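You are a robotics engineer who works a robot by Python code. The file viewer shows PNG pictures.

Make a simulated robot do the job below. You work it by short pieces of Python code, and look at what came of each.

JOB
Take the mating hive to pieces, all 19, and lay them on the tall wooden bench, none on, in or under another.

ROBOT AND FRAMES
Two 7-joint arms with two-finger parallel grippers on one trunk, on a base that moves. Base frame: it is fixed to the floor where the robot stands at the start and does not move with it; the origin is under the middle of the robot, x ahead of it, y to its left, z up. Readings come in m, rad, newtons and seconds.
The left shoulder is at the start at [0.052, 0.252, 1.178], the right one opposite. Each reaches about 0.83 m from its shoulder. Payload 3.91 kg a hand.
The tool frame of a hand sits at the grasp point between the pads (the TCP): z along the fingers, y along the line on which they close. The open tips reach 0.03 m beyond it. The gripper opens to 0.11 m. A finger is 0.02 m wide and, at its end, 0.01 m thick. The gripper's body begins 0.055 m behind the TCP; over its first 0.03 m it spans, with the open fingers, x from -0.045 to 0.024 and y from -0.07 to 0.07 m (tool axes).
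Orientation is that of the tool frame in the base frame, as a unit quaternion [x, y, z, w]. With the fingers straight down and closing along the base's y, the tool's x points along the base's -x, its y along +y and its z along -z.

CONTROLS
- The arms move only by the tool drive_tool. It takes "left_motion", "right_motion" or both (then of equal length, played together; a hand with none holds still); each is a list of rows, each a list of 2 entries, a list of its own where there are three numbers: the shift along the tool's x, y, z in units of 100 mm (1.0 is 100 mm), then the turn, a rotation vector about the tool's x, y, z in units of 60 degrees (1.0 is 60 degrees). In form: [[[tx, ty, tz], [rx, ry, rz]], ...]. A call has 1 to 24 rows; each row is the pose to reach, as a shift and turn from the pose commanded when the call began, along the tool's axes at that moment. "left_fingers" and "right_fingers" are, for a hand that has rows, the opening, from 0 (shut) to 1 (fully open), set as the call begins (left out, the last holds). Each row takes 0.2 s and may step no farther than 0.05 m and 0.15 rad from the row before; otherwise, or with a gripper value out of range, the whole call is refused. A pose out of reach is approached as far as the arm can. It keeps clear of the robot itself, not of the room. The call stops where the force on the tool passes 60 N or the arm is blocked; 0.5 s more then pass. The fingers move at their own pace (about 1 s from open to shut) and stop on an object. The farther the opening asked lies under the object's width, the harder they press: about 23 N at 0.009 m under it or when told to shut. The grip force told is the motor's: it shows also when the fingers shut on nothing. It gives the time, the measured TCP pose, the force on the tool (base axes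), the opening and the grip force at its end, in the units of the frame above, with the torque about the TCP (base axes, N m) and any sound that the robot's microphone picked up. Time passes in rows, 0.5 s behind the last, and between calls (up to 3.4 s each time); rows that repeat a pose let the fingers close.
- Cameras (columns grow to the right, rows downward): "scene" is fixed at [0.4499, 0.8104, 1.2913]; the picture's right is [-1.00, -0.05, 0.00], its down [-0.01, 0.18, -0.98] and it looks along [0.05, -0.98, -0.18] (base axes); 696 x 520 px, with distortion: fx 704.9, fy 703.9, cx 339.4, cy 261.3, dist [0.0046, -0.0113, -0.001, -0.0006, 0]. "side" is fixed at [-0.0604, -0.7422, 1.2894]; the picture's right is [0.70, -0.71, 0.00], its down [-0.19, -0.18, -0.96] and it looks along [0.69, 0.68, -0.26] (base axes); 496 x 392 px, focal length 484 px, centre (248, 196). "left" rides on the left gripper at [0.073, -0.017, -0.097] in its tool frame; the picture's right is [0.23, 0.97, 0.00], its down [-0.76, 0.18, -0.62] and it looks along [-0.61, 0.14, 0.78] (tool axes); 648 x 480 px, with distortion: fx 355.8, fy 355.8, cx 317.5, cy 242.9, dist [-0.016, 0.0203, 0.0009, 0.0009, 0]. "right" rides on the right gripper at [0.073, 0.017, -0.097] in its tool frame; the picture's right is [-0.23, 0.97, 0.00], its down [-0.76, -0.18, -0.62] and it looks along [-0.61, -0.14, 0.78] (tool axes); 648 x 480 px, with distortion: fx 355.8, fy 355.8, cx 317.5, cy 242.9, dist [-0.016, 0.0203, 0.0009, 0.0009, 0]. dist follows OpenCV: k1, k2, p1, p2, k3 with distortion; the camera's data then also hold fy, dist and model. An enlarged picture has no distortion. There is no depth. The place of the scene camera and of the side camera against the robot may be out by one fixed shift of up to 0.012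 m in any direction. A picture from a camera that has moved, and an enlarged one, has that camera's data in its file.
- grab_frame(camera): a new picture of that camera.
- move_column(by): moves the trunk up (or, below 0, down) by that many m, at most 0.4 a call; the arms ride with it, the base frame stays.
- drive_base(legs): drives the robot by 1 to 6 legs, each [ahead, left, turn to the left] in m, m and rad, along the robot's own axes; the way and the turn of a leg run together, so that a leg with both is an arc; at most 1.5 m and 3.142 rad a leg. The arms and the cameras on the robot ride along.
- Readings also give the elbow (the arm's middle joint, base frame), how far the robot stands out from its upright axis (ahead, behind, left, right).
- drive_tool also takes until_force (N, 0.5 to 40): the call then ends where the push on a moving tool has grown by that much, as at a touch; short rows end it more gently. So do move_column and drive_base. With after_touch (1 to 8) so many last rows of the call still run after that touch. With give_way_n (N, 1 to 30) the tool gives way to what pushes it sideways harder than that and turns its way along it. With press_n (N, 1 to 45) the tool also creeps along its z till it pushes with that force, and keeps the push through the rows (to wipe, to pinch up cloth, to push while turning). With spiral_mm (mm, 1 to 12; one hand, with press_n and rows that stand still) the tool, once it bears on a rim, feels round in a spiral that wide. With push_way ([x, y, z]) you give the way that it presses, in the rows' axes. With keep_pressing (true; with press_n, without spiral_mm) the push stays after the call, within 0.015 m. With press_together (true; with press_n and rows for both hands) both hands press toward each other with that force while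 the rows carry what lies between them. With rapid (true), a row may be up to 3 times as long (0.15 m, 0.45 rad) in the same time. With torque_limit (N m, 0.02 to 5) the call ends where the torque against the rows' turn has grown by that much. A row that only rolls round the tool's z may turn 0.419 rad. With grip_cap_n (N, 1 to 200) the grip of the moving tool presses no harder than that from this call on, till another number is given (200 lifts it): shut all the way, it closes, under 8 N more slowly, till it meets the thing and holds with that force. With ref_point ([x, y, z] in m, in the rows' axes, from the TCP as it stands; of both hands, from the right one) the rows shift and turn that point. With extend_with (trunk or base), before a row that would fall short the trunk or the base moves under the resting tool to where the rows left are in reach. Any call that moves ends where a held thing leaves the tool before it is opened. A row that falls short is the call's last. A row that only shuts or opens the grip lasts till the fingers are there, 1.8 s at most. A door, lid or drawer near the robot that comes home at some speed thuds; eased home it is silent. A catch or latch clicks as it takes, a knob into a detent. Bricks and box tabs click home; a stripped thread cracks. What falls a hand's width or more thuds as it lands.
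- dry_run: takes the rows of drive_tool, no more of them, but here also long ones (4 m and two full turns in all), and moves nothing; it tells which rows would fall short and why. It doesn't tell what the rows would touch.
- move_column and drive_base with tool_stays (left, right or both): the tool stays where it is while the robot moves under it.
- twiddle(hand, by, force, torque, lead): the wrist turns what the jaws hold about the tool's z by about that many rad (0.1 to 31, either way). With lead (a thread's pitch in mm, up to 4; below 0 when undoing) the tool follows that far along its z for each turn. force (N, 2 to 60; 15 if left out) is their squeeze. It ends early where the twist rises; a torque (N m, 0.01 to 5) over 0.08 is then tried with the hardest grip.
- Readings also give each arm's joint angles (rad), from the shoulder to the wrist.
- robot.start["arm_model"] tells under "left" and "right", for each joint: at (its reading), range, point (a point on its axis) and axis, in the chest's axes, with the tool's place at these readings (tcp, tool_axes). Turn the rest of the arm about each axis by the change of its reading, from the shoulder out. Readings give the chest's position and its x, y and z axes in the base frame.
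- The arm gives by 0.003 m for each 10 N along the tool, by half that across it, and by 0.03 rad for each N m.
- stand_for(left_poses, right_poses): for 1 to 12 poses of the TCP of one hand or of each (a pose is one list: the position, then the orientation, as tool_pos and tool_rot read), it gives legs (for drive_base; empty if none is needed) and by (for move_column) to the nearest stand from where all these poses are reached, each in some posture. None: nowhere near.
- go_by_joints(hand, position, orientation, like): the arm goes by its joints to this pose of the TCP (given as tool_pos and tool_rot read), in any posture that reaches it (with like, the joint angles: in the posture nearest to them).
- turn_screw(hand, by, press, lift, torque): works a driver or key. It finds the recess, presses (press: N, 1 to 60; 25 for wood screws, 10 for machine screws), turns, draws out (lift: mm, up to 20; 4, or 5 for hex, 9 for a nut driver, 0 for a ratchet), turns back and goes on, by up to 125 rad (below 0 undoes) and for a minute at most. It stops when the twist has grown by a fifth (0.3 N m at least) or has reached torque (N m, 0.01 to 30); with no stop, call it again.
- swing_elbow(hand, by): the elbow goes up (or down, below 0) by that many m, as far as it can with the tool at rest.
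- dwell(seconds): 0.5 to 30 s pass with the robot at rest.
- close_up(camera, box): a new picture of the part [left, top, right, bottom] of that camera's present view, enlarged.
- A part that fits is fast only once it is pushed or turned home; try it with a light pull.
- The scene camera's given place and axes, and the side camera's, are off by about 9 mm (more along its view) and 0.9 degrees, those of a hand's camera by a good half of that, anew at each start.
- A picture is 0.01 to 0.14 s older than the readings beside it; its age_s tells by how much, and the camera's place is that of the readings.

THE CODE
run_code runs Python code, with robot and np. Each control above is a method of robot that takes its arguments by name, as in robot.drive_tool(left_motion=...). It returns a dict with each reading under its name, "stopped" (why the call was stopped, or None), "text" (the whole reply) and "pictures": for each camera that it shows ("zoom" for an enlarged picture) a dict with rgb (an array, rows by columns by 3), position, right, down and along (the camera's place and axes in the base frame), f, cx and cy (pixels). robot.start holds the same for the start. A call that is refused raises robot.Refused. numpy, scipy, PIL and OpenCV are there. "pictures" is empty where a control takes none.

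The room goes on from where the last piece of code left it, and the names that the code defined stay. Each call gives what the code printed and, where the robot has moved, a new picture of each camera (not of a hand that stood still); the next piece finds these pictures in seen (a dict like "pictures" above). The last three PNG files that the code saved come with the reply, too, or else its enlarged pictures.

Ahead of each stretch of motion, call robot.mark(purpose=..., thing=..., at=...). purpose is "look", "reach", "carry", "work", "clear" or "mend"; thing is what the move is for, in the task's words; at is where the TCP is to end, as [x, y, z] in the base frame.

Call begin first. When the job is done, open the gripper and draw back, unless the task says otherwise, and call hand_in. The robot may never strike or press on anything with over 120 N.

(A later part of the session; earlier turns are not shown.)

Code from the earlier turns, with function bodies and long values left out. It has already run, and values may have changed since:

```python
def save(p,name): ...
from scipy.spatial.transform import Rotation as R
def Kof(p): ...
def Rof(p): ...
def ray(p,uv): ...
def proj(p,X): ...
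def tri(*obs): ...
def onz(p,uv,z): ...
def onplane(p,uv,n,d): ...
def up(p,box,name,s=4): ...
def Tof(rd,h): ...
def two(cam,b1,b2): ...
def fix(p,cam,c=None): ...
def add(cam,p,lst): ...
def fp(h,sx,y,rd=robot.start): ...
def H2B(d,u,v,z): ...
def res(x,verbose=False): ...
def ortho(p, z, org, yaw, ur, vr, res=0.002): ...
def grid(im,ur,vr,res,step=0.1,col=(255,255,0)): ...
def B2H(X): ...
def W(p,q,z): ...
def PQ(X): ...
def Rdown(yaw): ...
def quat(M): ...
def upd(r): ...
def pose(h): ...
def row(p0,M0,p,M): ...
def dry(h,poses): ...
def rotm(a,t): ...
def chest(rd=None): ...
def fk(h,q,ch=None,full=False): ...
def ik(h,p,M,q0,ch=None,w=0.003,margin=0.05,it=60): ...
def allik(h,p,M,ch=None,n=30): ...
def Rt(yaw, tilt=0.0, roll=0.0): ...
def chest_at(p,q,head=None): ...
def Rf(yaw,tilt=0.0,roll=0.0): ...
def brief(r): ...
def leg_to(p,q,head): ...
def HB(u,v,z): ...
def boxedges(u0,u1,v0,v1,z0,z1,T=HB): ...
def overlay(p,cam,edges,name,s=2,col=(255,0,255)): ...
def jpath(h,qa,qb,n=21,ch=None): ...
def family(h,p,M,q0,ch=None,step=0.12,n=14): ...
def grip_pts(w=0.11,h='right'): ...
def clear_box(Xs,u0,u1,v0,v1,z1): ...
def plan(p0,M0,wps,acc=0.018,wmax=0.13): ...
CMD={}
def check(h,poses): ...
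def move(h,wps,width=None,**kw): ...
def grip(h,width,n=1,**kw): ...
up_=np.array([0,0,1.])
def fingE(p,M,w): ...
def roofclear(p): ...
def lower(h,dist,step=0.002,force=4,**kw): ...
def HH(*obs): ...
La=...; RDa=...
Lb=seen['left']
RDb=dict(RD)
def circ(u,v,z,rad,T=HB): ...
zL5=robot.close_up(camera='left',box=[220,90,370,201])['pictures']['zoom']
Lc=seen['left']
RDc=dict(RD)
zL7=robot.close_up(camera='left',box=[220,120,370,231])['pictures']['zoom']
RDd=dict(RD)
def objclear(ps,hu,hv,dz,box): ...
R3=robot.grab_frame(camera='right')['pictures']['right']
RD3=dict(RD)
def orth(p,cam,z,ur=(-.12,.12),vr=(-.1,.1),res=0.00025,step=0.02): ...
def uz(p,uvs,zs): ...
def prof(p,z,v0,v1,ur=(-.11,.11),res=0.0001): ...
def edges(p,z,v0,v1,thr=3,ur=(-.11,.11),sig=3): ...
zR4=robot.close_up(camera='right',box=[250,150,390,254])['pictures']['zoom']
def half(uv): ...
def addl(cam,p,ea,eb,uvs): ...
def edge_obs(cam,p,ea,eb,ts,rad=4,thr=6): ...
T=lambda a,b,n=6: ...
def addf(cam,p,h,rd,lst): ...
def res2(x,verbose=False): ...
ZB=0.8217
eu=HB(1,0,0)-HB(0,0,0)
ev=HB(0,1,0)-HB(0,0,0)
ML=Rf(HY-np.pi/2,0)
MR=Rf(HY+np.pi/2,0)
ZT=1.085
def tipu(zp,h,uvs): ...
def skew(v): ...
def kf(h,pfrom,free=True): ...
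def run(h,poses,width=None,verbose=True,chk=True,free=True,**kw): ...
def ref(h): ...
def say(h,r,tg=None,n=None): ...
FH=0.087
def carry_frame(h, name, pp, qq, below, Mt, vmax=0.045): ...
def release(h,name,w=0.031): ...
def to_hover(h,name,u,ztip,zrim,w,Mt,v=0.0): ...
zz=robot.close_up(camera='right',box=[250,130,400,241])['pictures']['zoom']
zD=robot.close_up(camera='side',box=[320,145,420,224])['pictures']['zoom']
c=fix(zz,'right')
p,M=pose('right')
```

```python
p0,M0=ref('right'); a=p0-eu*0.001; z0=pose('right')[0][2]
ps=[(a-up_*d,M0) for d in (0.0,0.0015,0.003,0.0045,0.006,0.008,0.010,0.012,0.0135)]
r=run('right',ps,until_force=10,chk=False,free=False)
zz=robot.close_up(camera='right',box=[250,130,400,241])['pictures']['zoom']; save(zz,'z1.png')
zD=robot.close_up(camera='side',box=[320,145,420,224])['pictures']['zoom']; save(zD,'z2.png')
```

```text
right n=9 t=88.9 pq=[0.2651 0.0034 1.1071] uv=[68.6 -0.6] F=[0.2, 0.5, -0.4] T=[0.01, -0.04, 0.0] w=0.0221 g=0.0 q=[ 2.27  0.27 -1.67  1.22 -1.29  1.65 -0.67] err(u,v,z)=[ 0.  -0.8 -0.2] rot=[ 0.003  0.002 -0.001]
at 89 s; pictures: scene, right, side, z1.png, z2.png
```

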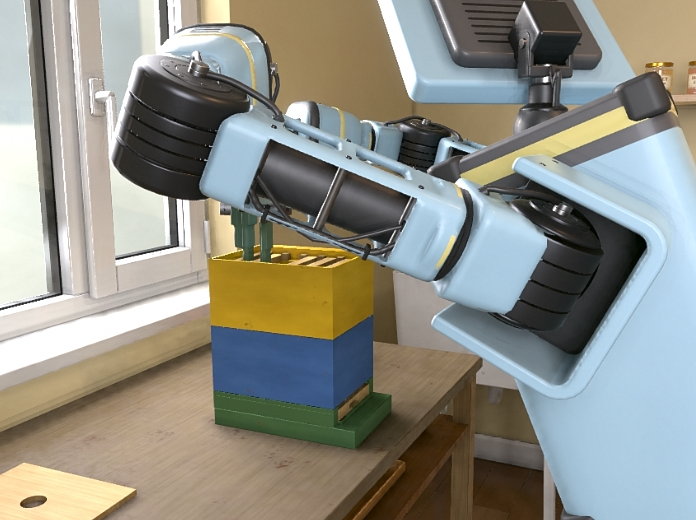

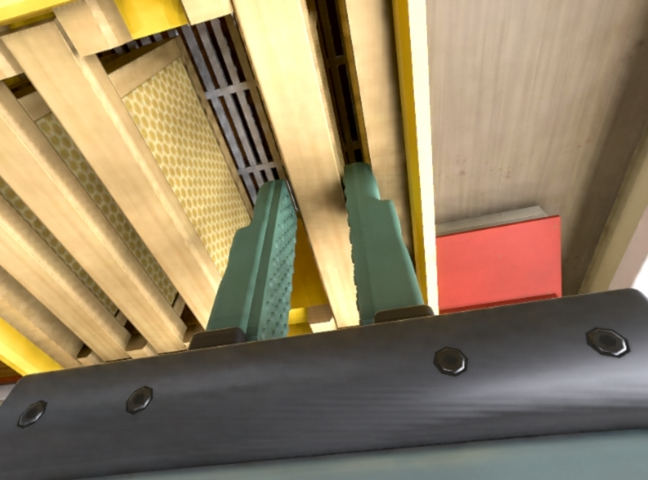

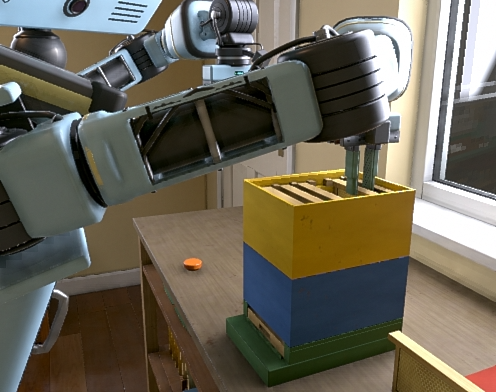

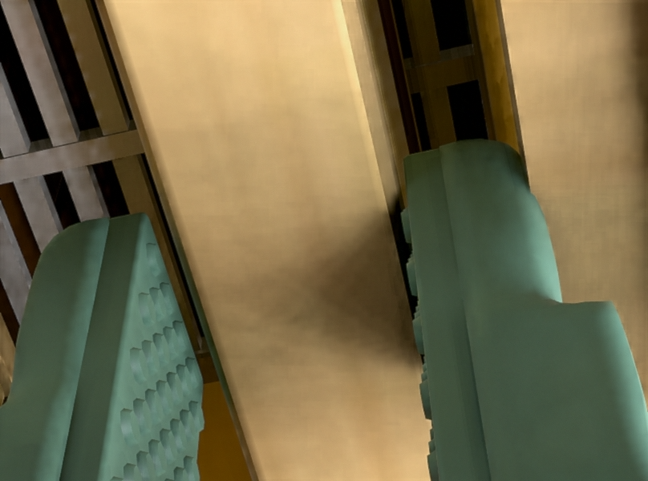

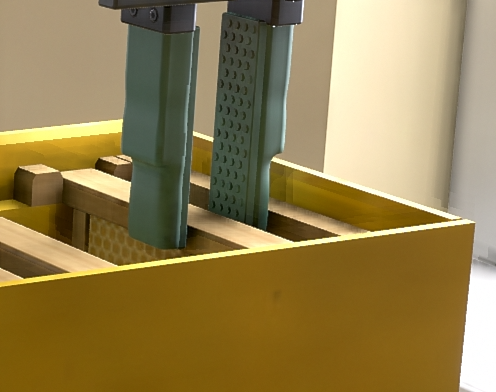

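```python
def take_frame(h,name,pp,qq,ztop,zrim,Mt,fh=FH):
    r=grip(h,0.0)
    if not 0.016<r[h+'_width']<0.0215: print('unexpected grip'); return None
    p0,M0=ref(h); below=p0[2]-(ztop-fh); Pp=W(pp,qq,ZB+below)
    robot.mark(purpose='carry',thing=name,at=list(Pp))
    zc=zrim+below+0.033; a=p0.copy(); a[2]=zc; top=Pp.copy(); top[2]=max(zc-0.008,Pp[2]+0.07)
    r=move(h,[(p0+up_*0.015,M0,0.010,0.0),(a,M0,0.03,(0.026,0.05)),(top,Mt,0.045,(0.035,0.05)),(Pp+up_*0.03,Mt,0.045,0.0),(Pp+up_*0.004,Mt,0.016)])
    if r['stopped'] or not 0.016<r[h+'_width']<0.0215: print('trouble'); return None
    r=lower(h,0.009,0.0015,3)
    print('foot z at stop',round(pose(h)[0][2]-below,4))
    return r
r=take_frame('right','far end frame of the upper box',0.19,-0.225,ZT,1.10,MR)
```

```text
right n=1 t=89.5 pq=[0.2652 0.0035 1.1071] uv=[68.7 -0.4] F=[0.2, -0.6, -0.6] T=[0.04, 0.01, -0.02] w=0.019 g=22.8 q=[ 2.27  0.27 -1.67  1.22 -1.29  1.65 -0.67] err(u,v,z)=[ 0.1 -0.6 -0.2] rot=[ 0.003  0.002 -0.001] | right_mean force: [0.37, -0.36, 0.08]
right n=20 t=93.9 pq=[ 0.1889 -0.2256  0.935 ] uv=[ -18.4 -225.7] F=[-0.3, 0.5, -0.2] T=[-0.01, 0.01, 0.03] w=0.019 g=22.9 q=[ 2.04  0.96 -1.82  1.78 -1.57  1.37 -0.81] err(u,v,z)=[-1.1 -0.5 -0. ] rot=[ 0.001 -0.002  0.   ]
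right n=6 t=95.3 pq=[ 0.1899 -0.2242  0.9307] uv=[ -17.3 -224.4] F=[-1.1, 0.8, 0.0] T=[0.04, 0.03, 0.01] w=0.019 g=22.5 q=[ 2.04  0.96 -1.82  1.77 -1.57  1.37 -0.81] err(u,v,z)=[0.2 0.8 4.7] rot=[ 0.003 -0.     0.   ] STOP: stopped in row 5 (right hand): the force on the tool changed by as much as was asked; the 
foot z at stop 0.8214
at 95 s; pictures: scene, right, side
```

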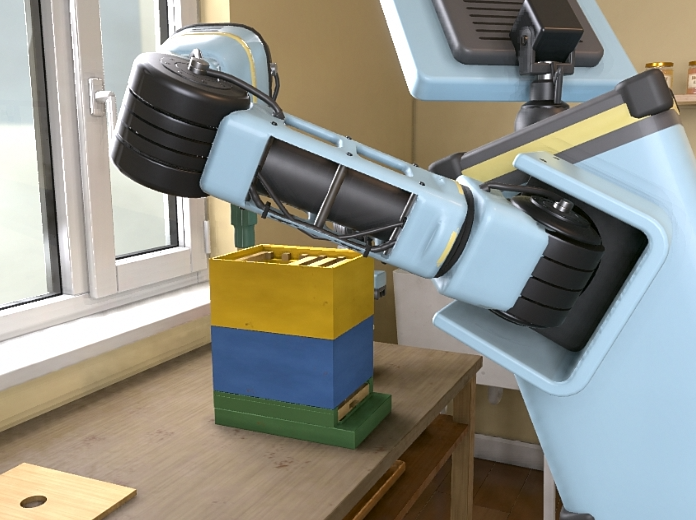

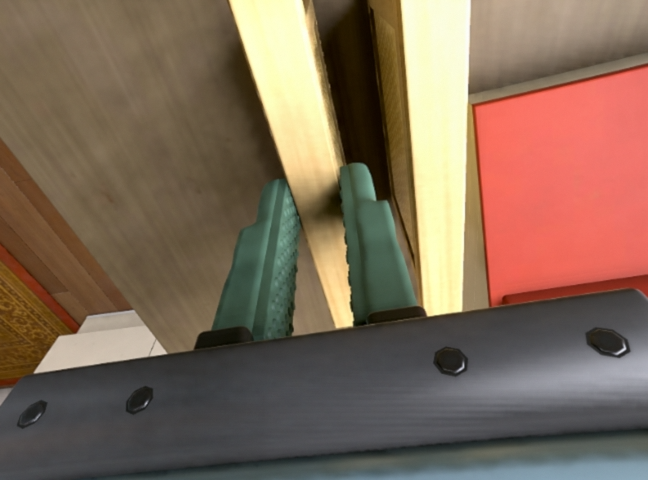

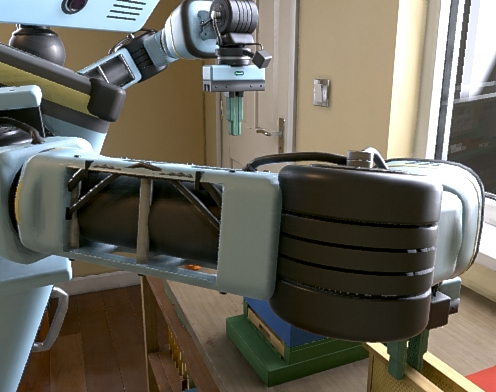

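```python
def release_up(h,name,P,w=0.031):
    p0,M0=ref(h); robot.mark(purpose='clear',thing=name,at=list(P))
    grip(h,w,verbose=False); return move(h,[(p0+up_*0.05,M0,0.025,(0.02,0.03)),(P,M0,0.045)])
r=release_up('right','far end frame of the upper box',W(0.21,-0.24,1.14))
p0,M0=ref('left'); Pg=HB(0,0,ZT+0.004+0.03)
robot.mark(purpose='reach',thing='middle frame of the upper box',at=list(Pg-up_*0.016))
r=move('left',[(Pg+up_*0.045,ML,0.045,(0.04,0.03)),(Pg,ML,0.014)],width=0.0245)
def zoomtips(h):
    box=[250,130,400,241] if h=='right' else [220,130,370,241]
    z=robot.close_up(camera=h,box=box)['pictures']['zoom']; save(z,'z1.png'); return z
zz=zoomtips('left')
```

```text
right n=8 t=98.0 pq=[ 0.2107 -0.2401  1.1404] uv=[   2.8 -241.2] F=[0.7, 0.6, 0.8] T=[-0.04, 0.02, 0.02] w=0.0308 g=0.1 q=[ 2.36  0.9  -1.66  1.57 -1.32  1.79 -0.93] err(u,v,z)=[ 0.7 -0.1  0.4] rot=[ 0.003 -0.     0.   ]
left n=10 t=100.5 pq=[0.1949 0.0016 1.1199] uv=[-1.6  1. ] F=[-0.8, -0.3, 0.0] T=[-0.01, -0.01, -0.02] w=0.0248 g=0.1 q=[ 2.26 -0.09 -1.6   1.1  -1.28  1.66 -0.31] err(u,v,z)=[-1.6  1.   0.9] rot=[0.    0.    0.005]
at 100 s; pictures: scene, right, left, side, z1.png
```

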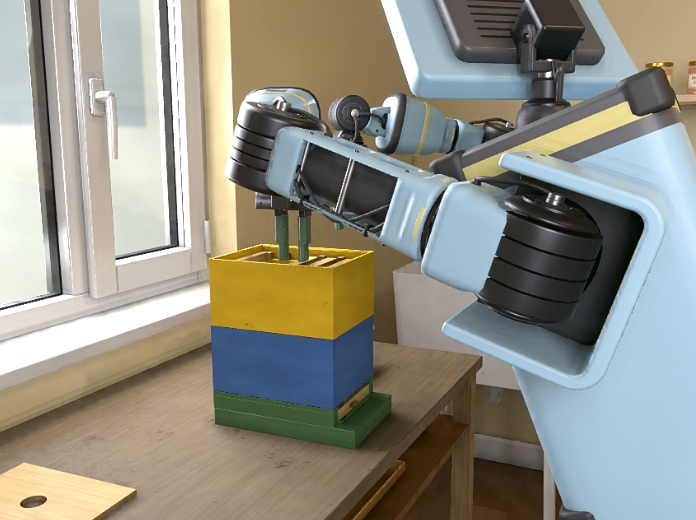

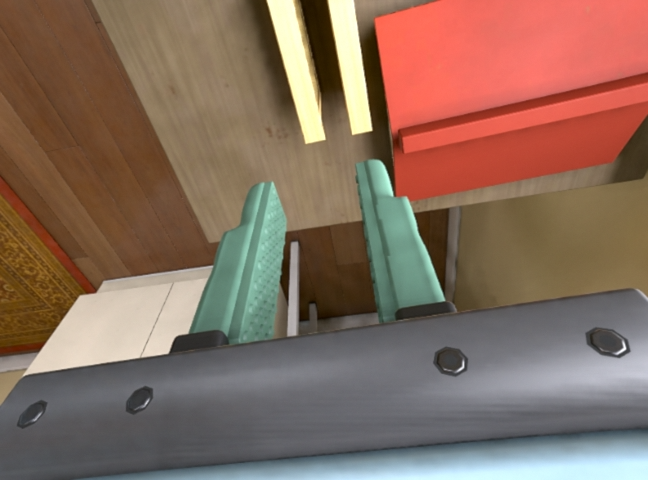

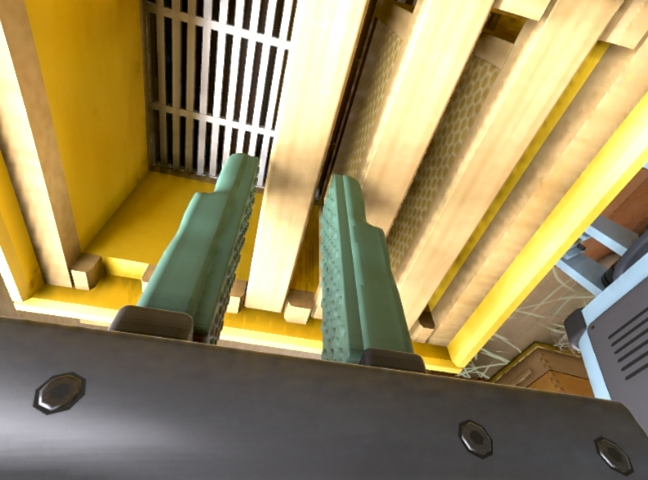

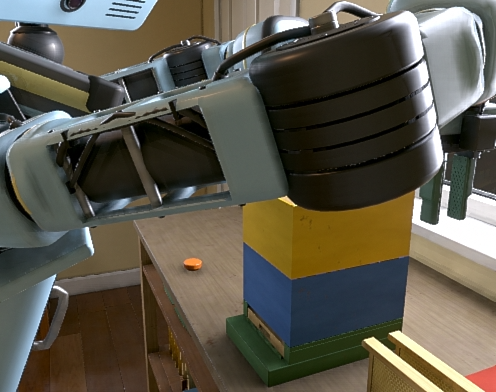

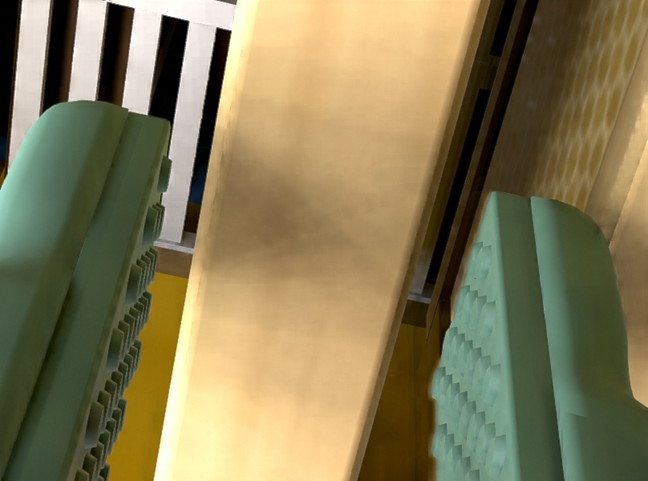

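```python
print(tipu(zz,'left',[(171,119),(492,191)]))
c=fix(zz,'left'); print('bar',[(float(a),b) for a,b in edges(c,ZT,-0.025,-0.015,thr=12,ur=(-0.02,0.02))]); print(B2H(CMD['left'][0]))
def insert(h,ztip,du=0.0,force=7,steps=(0.15,0.4,0.65,0.88,1)):
    p0,M0=ref(h); a=p0+eu*du; Pg=a.copy(); Pg[2]=ztip+0.03
    return run(h,[(a+(Pg-a)*t,M0) for t in steps],until_force=force,chk=False,free=False)
```

```text
[(array([ 10. , -15.3,  26.4]), np.float64(13.7)), (array([10. , 10.4, 26. ]), np.float64(-11.9))]
bar [(-19.6, -16), (-18.7, -17), (-17.2, -20), (-12.6, -41), (-11.7, 23), (-10.9, -24), (-9.9, 17), (-8.9, 40), (-8.0, 55), (10.5, -14)]
[-0.0009  0.0007  1.1196]
at 100 s; pictures: none, as the robot has not moved
```

```python
r=insert('left',ZT-0.012)
if not r['stopped']: r=take_frame('left','middle frame of the upper box',0.30,0.225,ZT,1.10,ML)
```

```text
left n=5 t=102.0 pq=[0.1966 0.0005 1.1034] uv=[ 0.  -0.2] F=[1.1, 0.0, 0.3] T=[0.0, -0.03, -0.02] w=0.0248 g=0.1 q=[ 2.28 -0.09 -1.64  1.12 -1.26  1.62 -0.3 ] err(u,v,z)=[ 0.9 -0.9  0.4] rot=[ 0.    -0.     0.002]
left n=1 t=102.5 pq=[0.1967 0.0005 1.1032] uv=[ 0.1 -0.2] F=[0.0, -0.4, -0.7] T=[0.01, 0.01, 0.0] w=0.0193 g=23.3 q=[ 2.28 -0.09 -1.64  1.12 -1.26  1.61 -0.3 ] err(u,v,z)=[ 1.  -0.8  0.2] rot=[ 0.    -0.     0.002] | left_mean force: [-0.19, 0.44, 0.14]
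left n=20 t=106.9 pq=[0.3013 0.2248 0.9301] uv=[115.3 218.9] F=[-0.1, -0.3, -0.5] T=[-0.02, 0.0, 0.01] w=0.0193 g=22.6 q=[ 1.97  0.35 -1.76  1.17 -1.49  1.4  -0.71] err(u,v,z)=[ 1.3 -0.2 -0.6] rot=[0.    0.    0.005]
left n=6 t=108.5 pq=[0.3012 0.2239 0.9277] uv=[115.1 218. ] F=[0.1, -0.2, -0.4] T=[-0.01, 0.0, -0.01] w=0.0193 g=22.7 q=[ 1.96  0.35 -1.76  1.16 -1.5   1.39 -0.71] err(u,v,z)=[ 0.7 -1.1  6.2] rot=[-0.001 -0.001  0.003] STOP: stopped in row 5 (left hand): the force on the tool changed by as much as was asked; the c
foot z at stop 0.8227
at 108 s; pictures: scene, left, side
```

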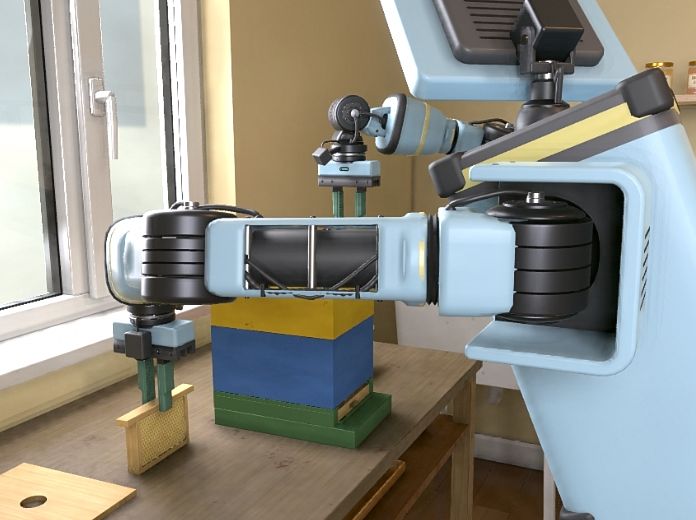

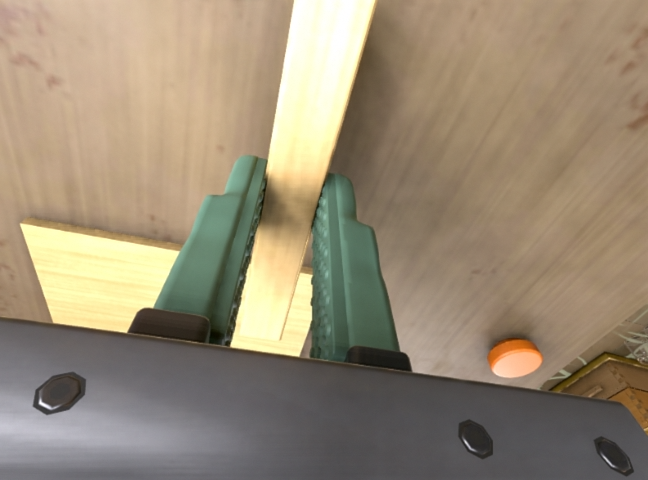

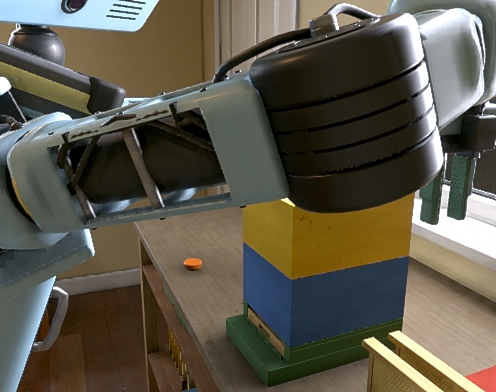

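```python
def next_hover(h,old,name,u,ztip,zrim,Mt,wrel=0.027,w=None,v=0.0):
    p0,M0=ref(h); robot.mark(purpose='clear',thing=old,at=list(p0+up_*0.035))
    grip(h,wrel,verbose=False)
    Pg=HB(u,v,ztip+0.03); zc=max(zrim+0.06,p0[2]+0.07)
    if w is not None:
        move(h,[(p0+up_*0.03,M0,0.025)],verbose=False); p0,M0=ref(h); pre=[]
    else: pre=[(p0+up_*0.03,M0,0.018,(0.004,0.02))]
    robot.mark(purpose='reach',thing=name,at=list(Pg-up_*0.015))
    a=p0.copy(); a[2]=zc; a[:2]+=(Pg-p0)[:2]*0.12; b=Pg.copy(); b[2]=zc
    return move(h,pre+[(a,Mt,0.045,(0.07,0.06)),(b,Mt,0.045,(0.03,0.025)),(Pg,Mt,0.014)],width=w)
r=next_hover('left','middle frame of the upper box','second frame of the upper box',-0.0349+0.0007,ZT+0.004,1.10,ML)
r=insert('left',ZT-0.012)
if not r['stopped']: r=take_frame('left','second frame of the upper box',0.25,0.225,ZT,1.10,ML)
```

```text
left n=15 t=112.5 pq=[ 0.1642 -0.0003  1.1177] uv=[-32.4   0.5] F=[-0.3, 0.3, -0.3] T=[-0.03, 0.03, 0.0] w=0.0271 g=0.0 q=[ 2.29 -0.06 -1.59  1.26 -1.25  1.63 -0.19] err(u,v,z)=[ 1.8  0.5 -1.3] rot=[-0.002 -0.001  0.005]
left n=5 t=114.0 pq=[ 0.1627 -0.0004  1.1029] uv=[-33.9   0.5] F=[0.0, 0.2, 0.1] T=[-0.01, 0.01, 0.02] w=0.0271 g=0.1 q=[ 2.26 -0.05 -1.61  1.29 -1.27  1.6  -0.18] err(u,v,z)=[-0.4  0.5 -0.1] rot=[-0.001 -0.001  0.003]
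left n=1 t=114.5 pq=[ 0.1626 -0.0006  1.1031] uv=[-34.    0.3] F=[-0.4, -0.2, 0.5] T=[-0.01, -0.01, 0.04] w=0.0192 g=23.1 q=[ 2.26 -0.05 -1.61  1.29 -1.27  1.6  -0.19] err(u,v,z)=[-0.5  0.2  0.1] rot=[-0.004 -0.    -0.004] | left_mean force: [-0.23, 0.06, 0.47]
left n=20 t=118.9 pq=[0.2497 0.2239 0.9295] uv=[ 63.7 220.4] F=[0.1, 0.4, -0.2] T=[0.0, 0.0, -0.01] w=0.0192 g=23.3 q=[ 1.97  0.46 -1.77  1.45 -1.54  1.38 -0.54] err(u,v,z)=[-0.4 -1.1 -1.2] rot=[-0.003 -0.002 -0.003]
left n=6 t=120.2 pq=[0.2493 0.2236 0.9268] uv=[ 63.2 220.2] F=[0.2, 0.1, -0.1] T=[-0.02, -0.01, 0.01] w=0.0192 g=23.0 q=[ 1.96  0.46 -1.77  1.45 -1.54  1.37 -0.54] err(u,v,z)=[-0.8 -1.   5.6] rot=[-0.002 -0.002 -0.002] STOP: stopped in row 4 (left hand): the force on the tool changed by as much as was asked; the c
foot z at stop 0.8218
at 120 s; pictures: scene, left, side
```

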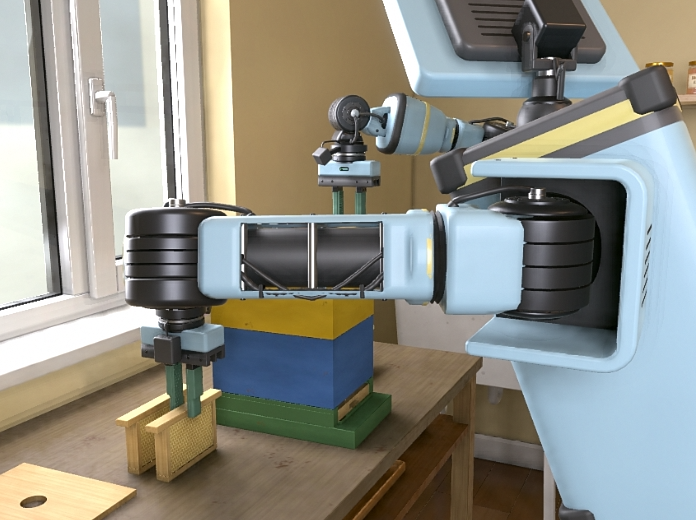

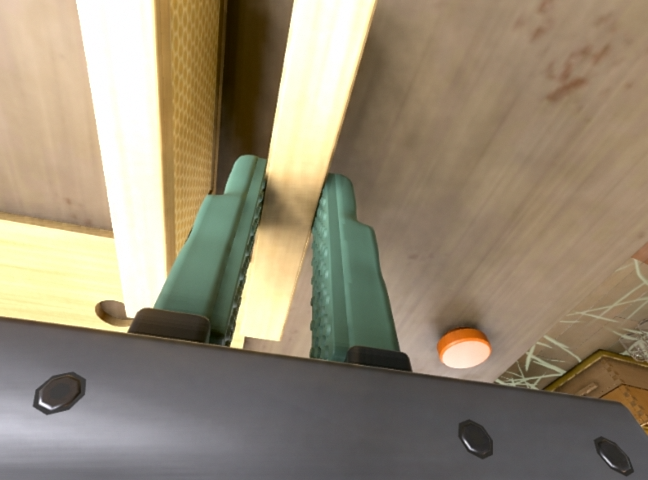

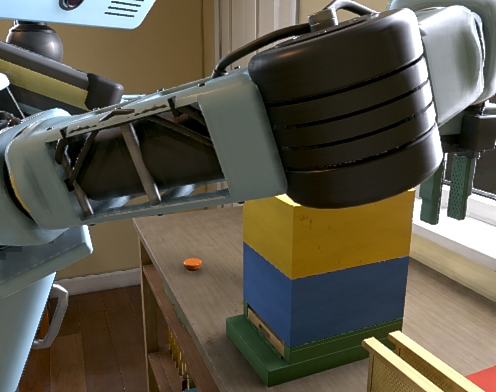

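```python
r=next_hover('left','second frame of the upper box','near end frame of the upper box',-0.0693,1.0915,1.10,ML,wrel=0.029,w=0.0222)
zz=zoomtips('left')
c=fix(zz,'left'); print('bar',[(float(a),b) for a,b in edges(c,ZT,-0.025,-0.015,thr=8,ur=(-0.095,-0.052))])
print('ledge',[(float(a),b) for a,b in edges(c,1.0888,-0.025,-0.015,thr=8,ur=(-0.1,-0.078))]); print(B2H(CMD['left'][0]))
```

```text
left n=14 t=124.9 pq=[ 0.1283 -0.0014  1.1206] uv=[-68.3   1.1] F=[0.5, 0.5, -0.2] T=[-0.02, -0.01, 0.0] w=0.0221 g=0.1 q=[ 2.31 -0.03 -1.58  1.4  -1.23  1.6  -0.09] err(u,v,z)=[ 1.   1.1 -0.9] rot=[-0.003 -0.002 -0.003]
bar [(-90.7, 51), (-89.9, 54), (-88.0, -39), (-86.6, 39), (-84.2, -52), (-78.4, 44), (-77.4, 84), (-60.4, 9), (-57.1, -44), (-54.9, 27), (-52.7, -22)]
ledge [(-89.8, 51), (-87.2, -37), (-85.8, 39), (-83.5, -54)]
[-0.0692  0.0003  1.1212]
at 125 s; pictures: scene, left, side, z1.png
```

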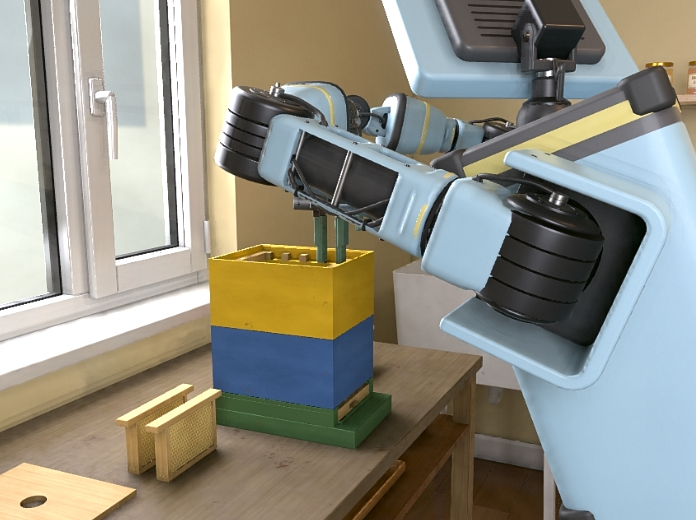

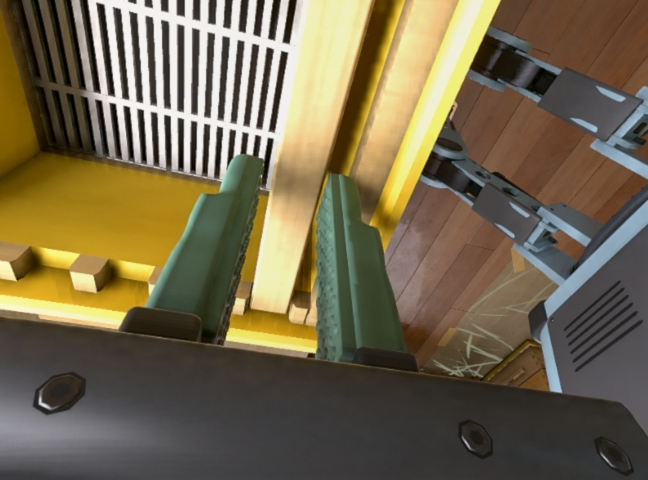

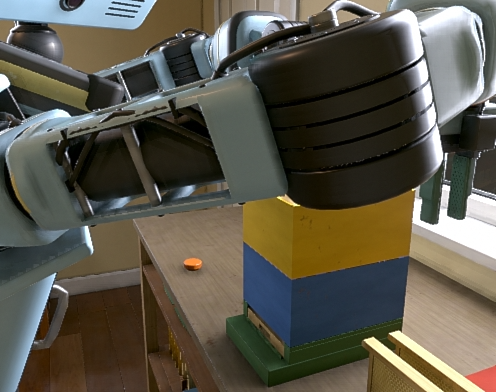

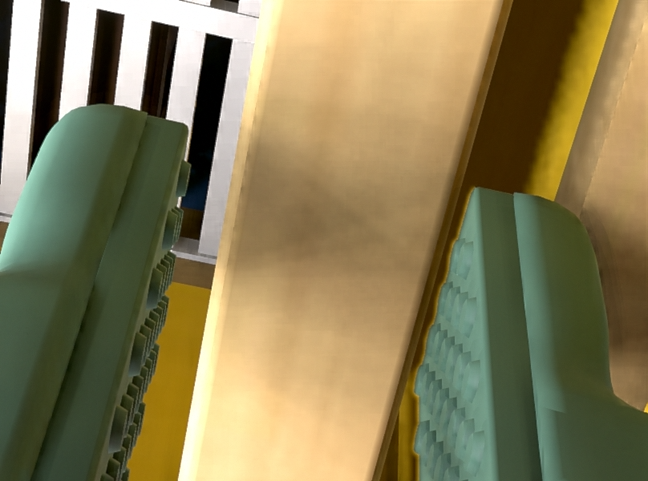

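```python
print(tipu(zz,'left',[(188,123),(474,187)]))
p,M=pose('left'); ztip=p[2]-0.0295
print([B2H(onz(c,uv,ztip)).round(4) for uv in [(188,123),(474,187),(418,380)]])
```

```text
[(array([ 10. , -13.4,  32.4]), np.float64(-54.8)), (array([10. , 10.7, 31.9]), np.float64(-78.9))]
[array([-0.0549, -0.0104,  1.0911]), array([-0.0785, -0.0101,  1.0911]), array([-0.0784,  0.0095,  1.0911])]
at 125 s; pictures: none, as the robot has not moved
```

```python
CAMT={}
for h in('left','right'):
    p,M=Tof(robot.start,h); P=robot.start['pictures'][h]; CAMT[h]=(M.T@(np.array(P['position'])-p), Rof(P)@M); print(CAMT[h])
def toolpic(P,h):
    t,Rc=CAMT[h]; M=Rof(P).T@Rc; U,_,Vt=np.linalg.svd(M); M=U@Vt; return np.array(P['position'])-M@t, M
def tipu(zp,h,uvs):
    c=fix(zp,h); p,M=toolpic(zp,h); return [ (np.round(M.T@(X-p)*1000,1), round(float(B2H(X)[0])*1000,1)) for X in [onplane(c,uv,M[:,0],M[:,0]@p+0.01) for uv in uvs]]
p,M=toolpic(zz,'left'); print(B2H(p),B2H(pose('left')[0]),R.from_matrix(M@ML.T).as_rotvec())
print(tipu(zz,'left',[(188,123),(474,187)]))
for nm,P,rd,h in [('Lb',Lb,RDb,'left'),('Lc',Lc,RDc,'left'),('zL5',zL5,RDc,'left'),('La',La,RDa,'left'),('zL7',zL7,RDd,'left'),('R3',R3,RD3,'right'),('zR4',zR4,RD3,'right')]:
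    print(nm,(toolpic(P,h)[0]-Tof(rd,h)[0])*1000)
```

```text
(array([ 0.0734, -0.0161, -0.0985]), array([[ 0.2272,  0.9739,  0.0021],
       [-0.7619,  0.1791, -0.6223],
       [-0.6066,  0.1398,  0.7827]]))
(array([ 0.0727,  0.0167, -0.0959]), array([[-0.2259,  0.9742, -0.0009],
       [-0.7606, -0.177 , -0.6247],
       [-0.6087, -0.1405,  0.7809]]))
[-0.0666 -0.0003  1.1202] [-0.0683  0.0011  1.1206] [-0.0027 -0.0001 -0.0032]
[(array([ 10. , -11.7,  29.1]), -54.9), (array([10. , 11.9, 28.7]), -78.5)]
Lb [ 0.5529 -0.4951 -0.983 ]
Lc [ 1.0195  1.2337 -1.5053]
zL5 [ 1.0195  1.2337 -1.5053]
La [ 0.8984  1.6033 -0.5425]
zL7 [-0.0031  0.7849 -1.2807]
R3 [0.0753 1.6376 1.6894]
zR4 [0.0753 1.6376 1.6894]
at 125 s; pictures: none, as the robot has not moved
```

```python
CAMT['left']=(np.array([0.073,-0.017,-0.097]),CAMT['left'][1]); CAMT['right']=(np.array([0.073,0.017,-0.097]),CAMT['right'][1])
def insert_end(h,ztip,du,force=10):
    p0,M0=ref(h); a=p0+eu*du; D=p0[2]-(ztip+0.03)
    return run(h,[(a-up_*D*t,M0) for t in (0.03,0.14,0.27,0.42,0.6,0.8,1)],until_force=force,chk=False,free=False)
r=insert_end('left',ZT-0.0085,-0.001)
if not r['stopped']: r=take_frame('left','near end frame of the upper box',0.20,0.225,ZT,1.10,ML)
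```

```text
left n=7 t=126.6 pq=[ 0.1264 -0.0036  1.1166] uv=[-70.3  -1. ] F=[-0.2, -0.4, 0.6] T=[-0.04, 0.02, -0.01] w=0.0222 g=0.1 q=[ 2.3  -0.03 -1.58  1.41 -1.24  1.6  -0.08] err(u,v,z)=[-0.1 -1.2 10.1] rot=[-0.002  0.001 -0.002] STOP: stopped in row 6 (left hand): the force on the tool changed by as much as was asked; the c
at 127 s; pictures: scene, left, side
```

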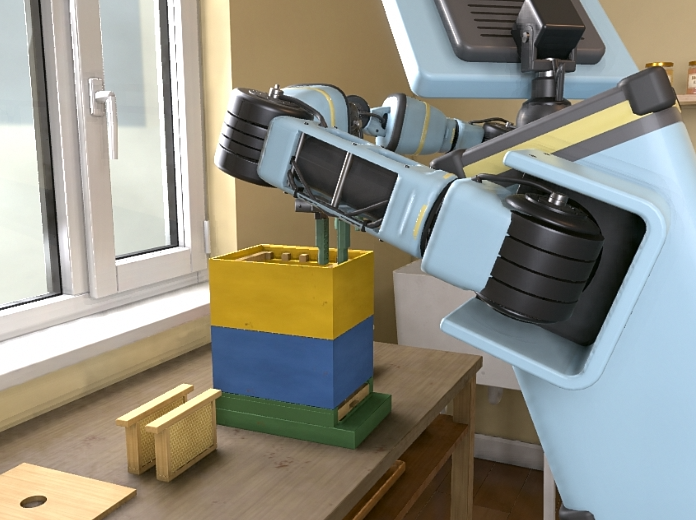

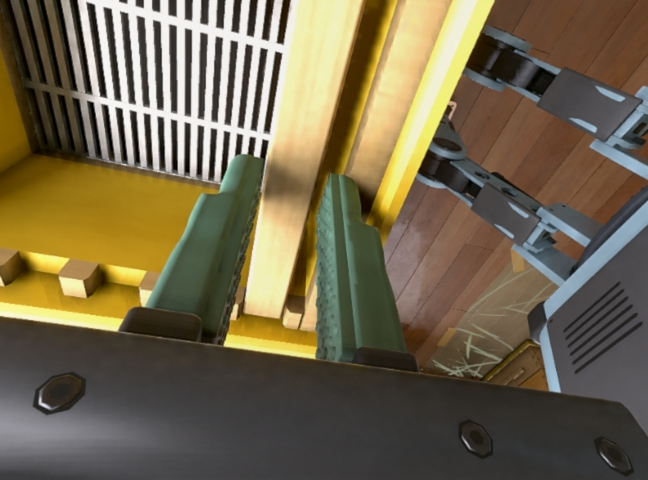

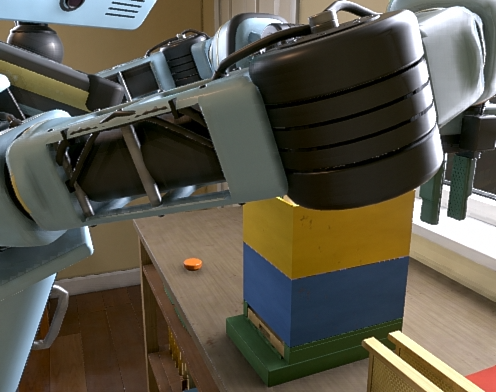

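```python
zz=zoomtips('left'); c=fix(zz,'left'); p,M=toolpic(zz,'left'); print(B2H(p),B2H(CMD['left'][0]))
print(tipu(zz,'left',[(188,123),(474,187)]))
print('bar',[(float(a),b) for a,b in edges(c,ZT,-0.025,-0.015,thr=8,ur=(-0.095,-0.052))])
print('ledge',[(float(a),b) for a,b in edges(c,1.0888,-0.025,-0.015,thr=8,ur=(-0.1,-0.078))])
```

```text
[-0.0705 -0.0005  1.1171] [-0.0702  0.0003  1.1166]
[(array([ 10. , -12.6,  29.7]), -58.0), (array([10. , 10.8, 29.3]), -81.4)]
bar [(-93.4, 48), (-92.3, 52), (-88.1, -35), (-86.7, 34), (-84.6, -52), (-78.6, 34), (-77.6, 94), (-60.7, 13), (-58.7, -81), (-56.6, 66), (-54.4, -55), (-52.3, 36)]
ledge [(-92.5, 49), (-87.3, -33), (-86.0, 36), (-83.9, -54), (-78.3, 19)]
at 127 s; pictures: z1.png
```

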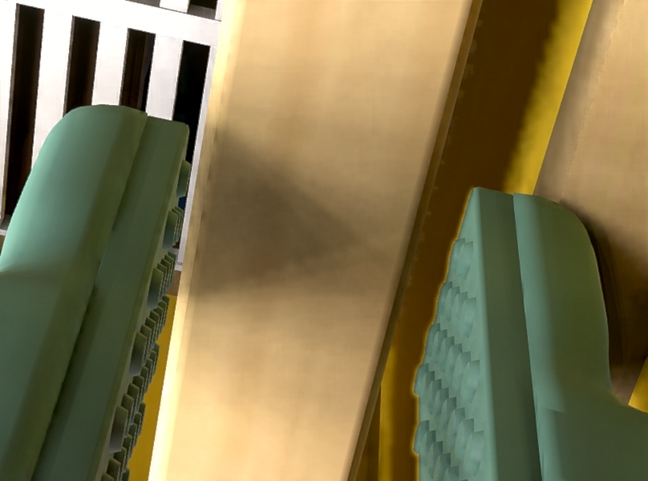

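```python
p0,M0=ref('left'); a=p0+eu*0.002
robot.mark(purpose='mend',thing='near end frame of the upper box',at=list(a-up_*0.0102))
ps=[(p0+eu*0.001+up_*0.001,M0),(a+up_*0.001,M0)]+[(a-up_*d,M0) for d in (0.0005,0.002,0.0035,0.0055,0.008,0.0102)]
r=run('left',ps,until_force=10,chk=False,free=False)
zz=zoomtips('left'); c=fix(zz,'left'); p,M=toolpic(zz,'left'); print(B2H(p),B2H(CMD['left'][0]))
```

```text
left n=8 t=128.7 pq=[ 0.1281 -0.0027  1.1064] uv=[-68.5  -0.2] F=[0.8, -0.8, -0.3] T=[-0.01, 0.0, -0.01] w=0.0222 g=0.0 q=[ 2.28 -0.03 -1.6   1.42 -1.25  1.58 -0.08] err(u,v,z)=[-0.3 -0.4  0. ] rot=[-0.003 -0.002 -0.002]
[-0.0678  0.0007  1.108 ] [-0.0682  0.0003  1.1064]
at 129 s; pictures: scene, left, side, z1.png
```

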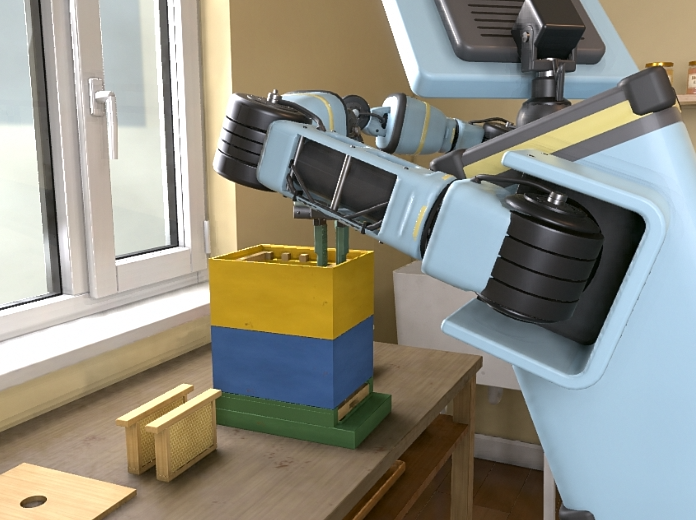

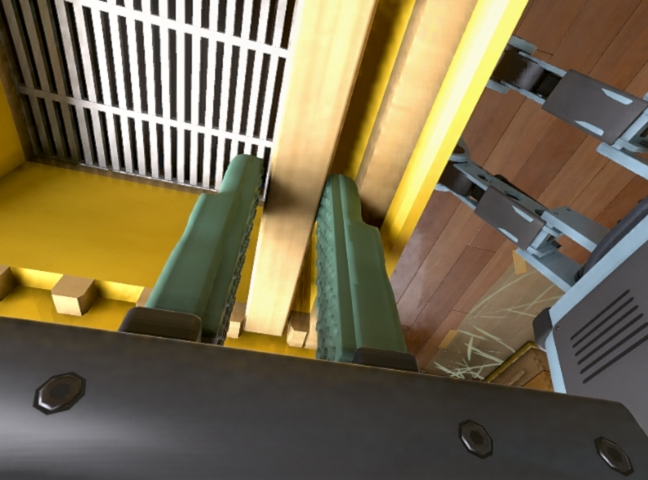

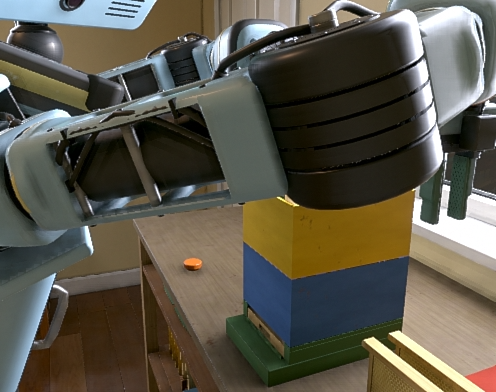

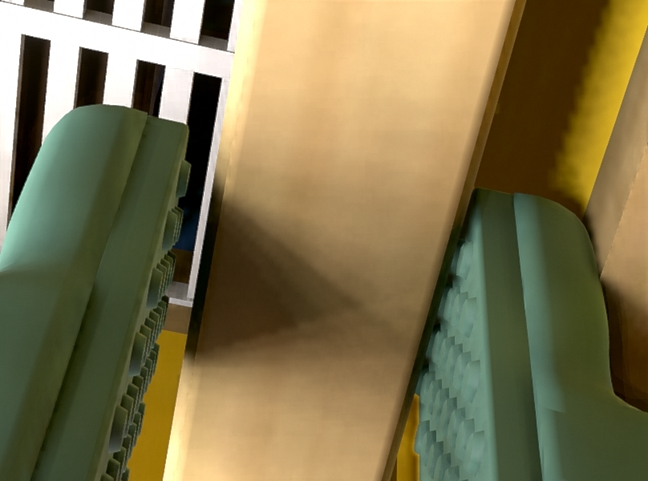

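```python
robot.mark(purpose='reach',thing='near end frame of the upper box',at=list(ref('left')[0]))
r=take_frame('left','near end frame of the upper box',0.20,0.225,ZT,1.10,ML)
```

```text
left n=1 t=129.3 pq=[ 0.128  -0.0027  1.1065] uv=[-68.7  -0.1] F=[-0.5, 0.0, 0.4] T=[0.01, 0.02, -0.01] w=0.0193 g=22.8 q=[ 2.28 -0.03 -1.6   1.42 -1.25  1.58 -0.08] err(u,v,z)=[-0.5 -0.4  0.1] rot=[-0.003 -0.002 -0.002] | left_mean force: [-0.38, 0.06, -0.13]
left n=20 t=133.7 pq=[0.1996 0.2242 0.9344] uv=[ 13.6 223.1] F=[-0.9, -0.5, -0.1] T=[0.01, 0.03, -0.03] w=0.0193 g=23.2 q=[ 2.04  0.54 -1.84  1.69 -1.53  1.34 -0.38] err(u,v,z)=[-0.5 -0.8  0.3] rot=[0.    0.    0.002]
left n=6 t=135.0 pq=[0.2001 0.2257 0.9311] uv=[ 14.2 224.5] F=[0.4, -0.5, 1.1] T=[-0.09, 0.0, 0.02] w=0.0193 g=23.6 q=[ 2.03  0.54 -1.84  1.69 -1.54  1.33 -0.38] err(u,v,z)=[0.3 0.8 5.8] rot=[-0.001  0.002  0.001] STOP: stopped in row 4 (left hand): the force on the tool changed by as much as was asked; the c
foot z at stop 0.8227
at 135 s; pictures: scene, left, side
```

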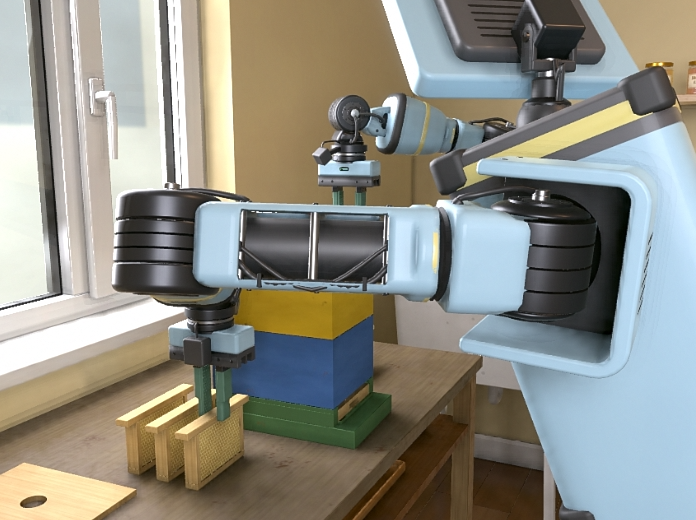

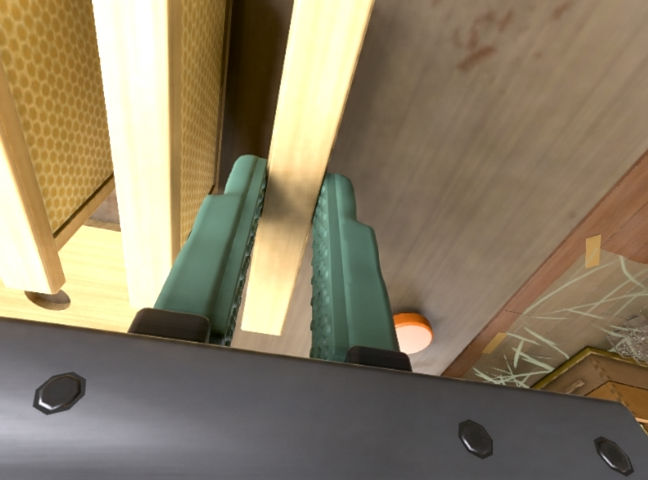

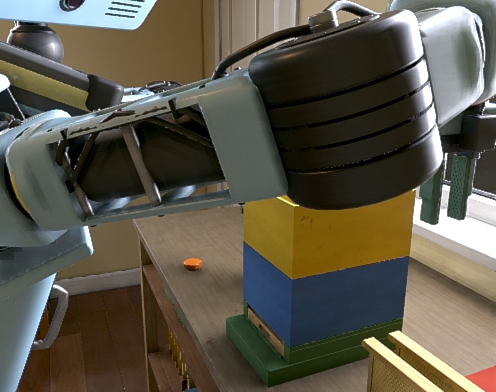

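```python
h='left'; p0,M0=ref(h); robot.mark(purpose='clear',thing='near end frame of the upper box',at=list(p0+up_*0.035))
grip(h,0.04,verbose=False)
Pg=HB(-0.0986,0,1.06); robot.mark(purpose='reach',thing='upper (yellow) box',at=list(Pg))
a=p0.copy(); a[2]=1.165; a[:2]+=(Pg-p0)[:2]*0.1; b=Pg.copy(); b[2]=1.165
r=move(h,[(p0+up_*0.03,M0,0.025,(0.004,0.02)),(a,ML,0.045,(0.07,0.06)),(b,ML,0.045,(0.03,0.028)),(Pg,ML,0.02)])
```

```text
left n=17 t=139.4 pq=[ 0.0977 -0.0032  1.06  ] uv=[-99.    0.8] F=[-0.8, 0.7, 0.4] T=[0.04, 0.03, 0.0] w=0.0403 g=0.1 q=[ 2.27 -0.02 -1.69  1.57 -1.26  1.46  0.03] err(u,v,z)=[-0.4  0.8  0. ] rot=[0.    0.    0.002]
at 139 s; pictures: scene, left, side
```

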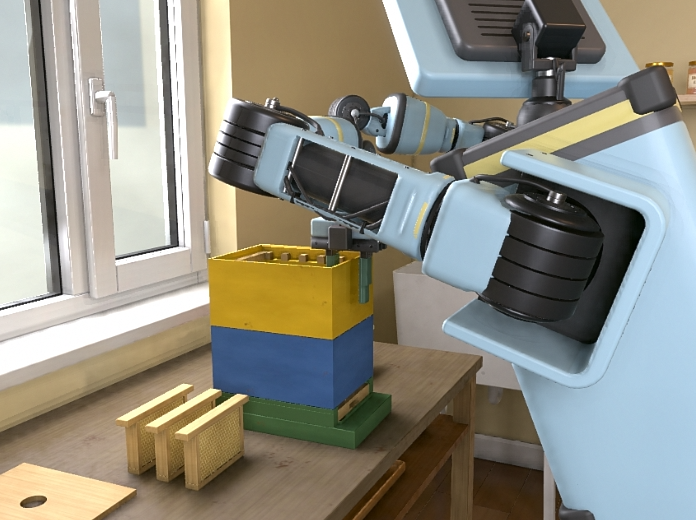

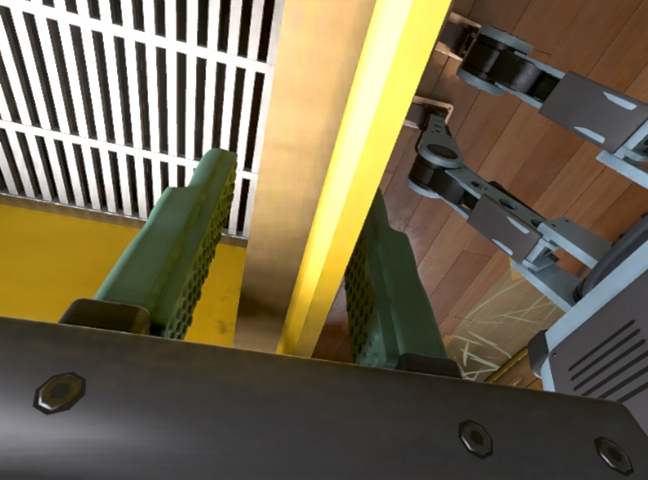

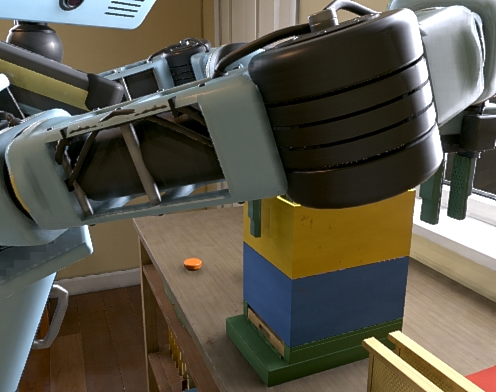

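```python
r=grip('left',0.0)
if 0.012<r['left_width']<0.024:
    p0,M0=ref('left'); robot.mark(purpose='carry',thing='upper (yellow) box',at=list(W(0.27,0.62,0.895)))
    tl=lambda a: R.from_rotvec(-ev*a).as_matrix()@M0
    ps=[(p0+up_*d,tl(a)) for d,a in ((0.0015,0.006),(0.004,0.013),(0.008,0.018),(0.013,0.02),(0.018,0.02),(0.023,0.02),(0.028,0.02),(0.033,0.02),(0.037,0.02))]
    r=run('left',ps,until_force=20,free=False)
zS=robot.close_up(camera='scene',box=[195,220,395,370])['pictures']['zoom']; save(zS,'z1.png')
zD=robot.close_up(camera='side',box=[230,190,430,348])['pictures']['zoom']; save(zD,'z2.png')
```

```text
left n=1 t=140.2 pq=[ 0.0981 -0.0024  1.0616] uv=[-98.5   1.6] F=[0.1, -0.6, 1.7] T=[0.02, 0.04, -0.01] w=0.0179 g=23.1 q=[ 2.27 -0.02 -1.68  1.57 -1.26  1.46  0.03] err(u,v,z)=[0.1 1.5 1.6] rot=[ 0.     0.    -0.001] | left_mean force: [0.21, -0.26, 0.6]
left n=9 t=142.4 pq=[ 0.0976 -0.0034  1.096 ] uv=[-99.    0.6] F=[-0.2, -0.6, -6.2] T=[0.22, 0.53, 0.03] w=0.0182 g=23.1 q=[ 2.33 -0.02 -1.65  1.55 -1.22  1.5   0.02] err(u,v,z)=[-0.4  0.5 -1. ] rot=[0.    0.004 0.002]
at 142 s; pictures: scene, left, side, z1.png, z2.png
```

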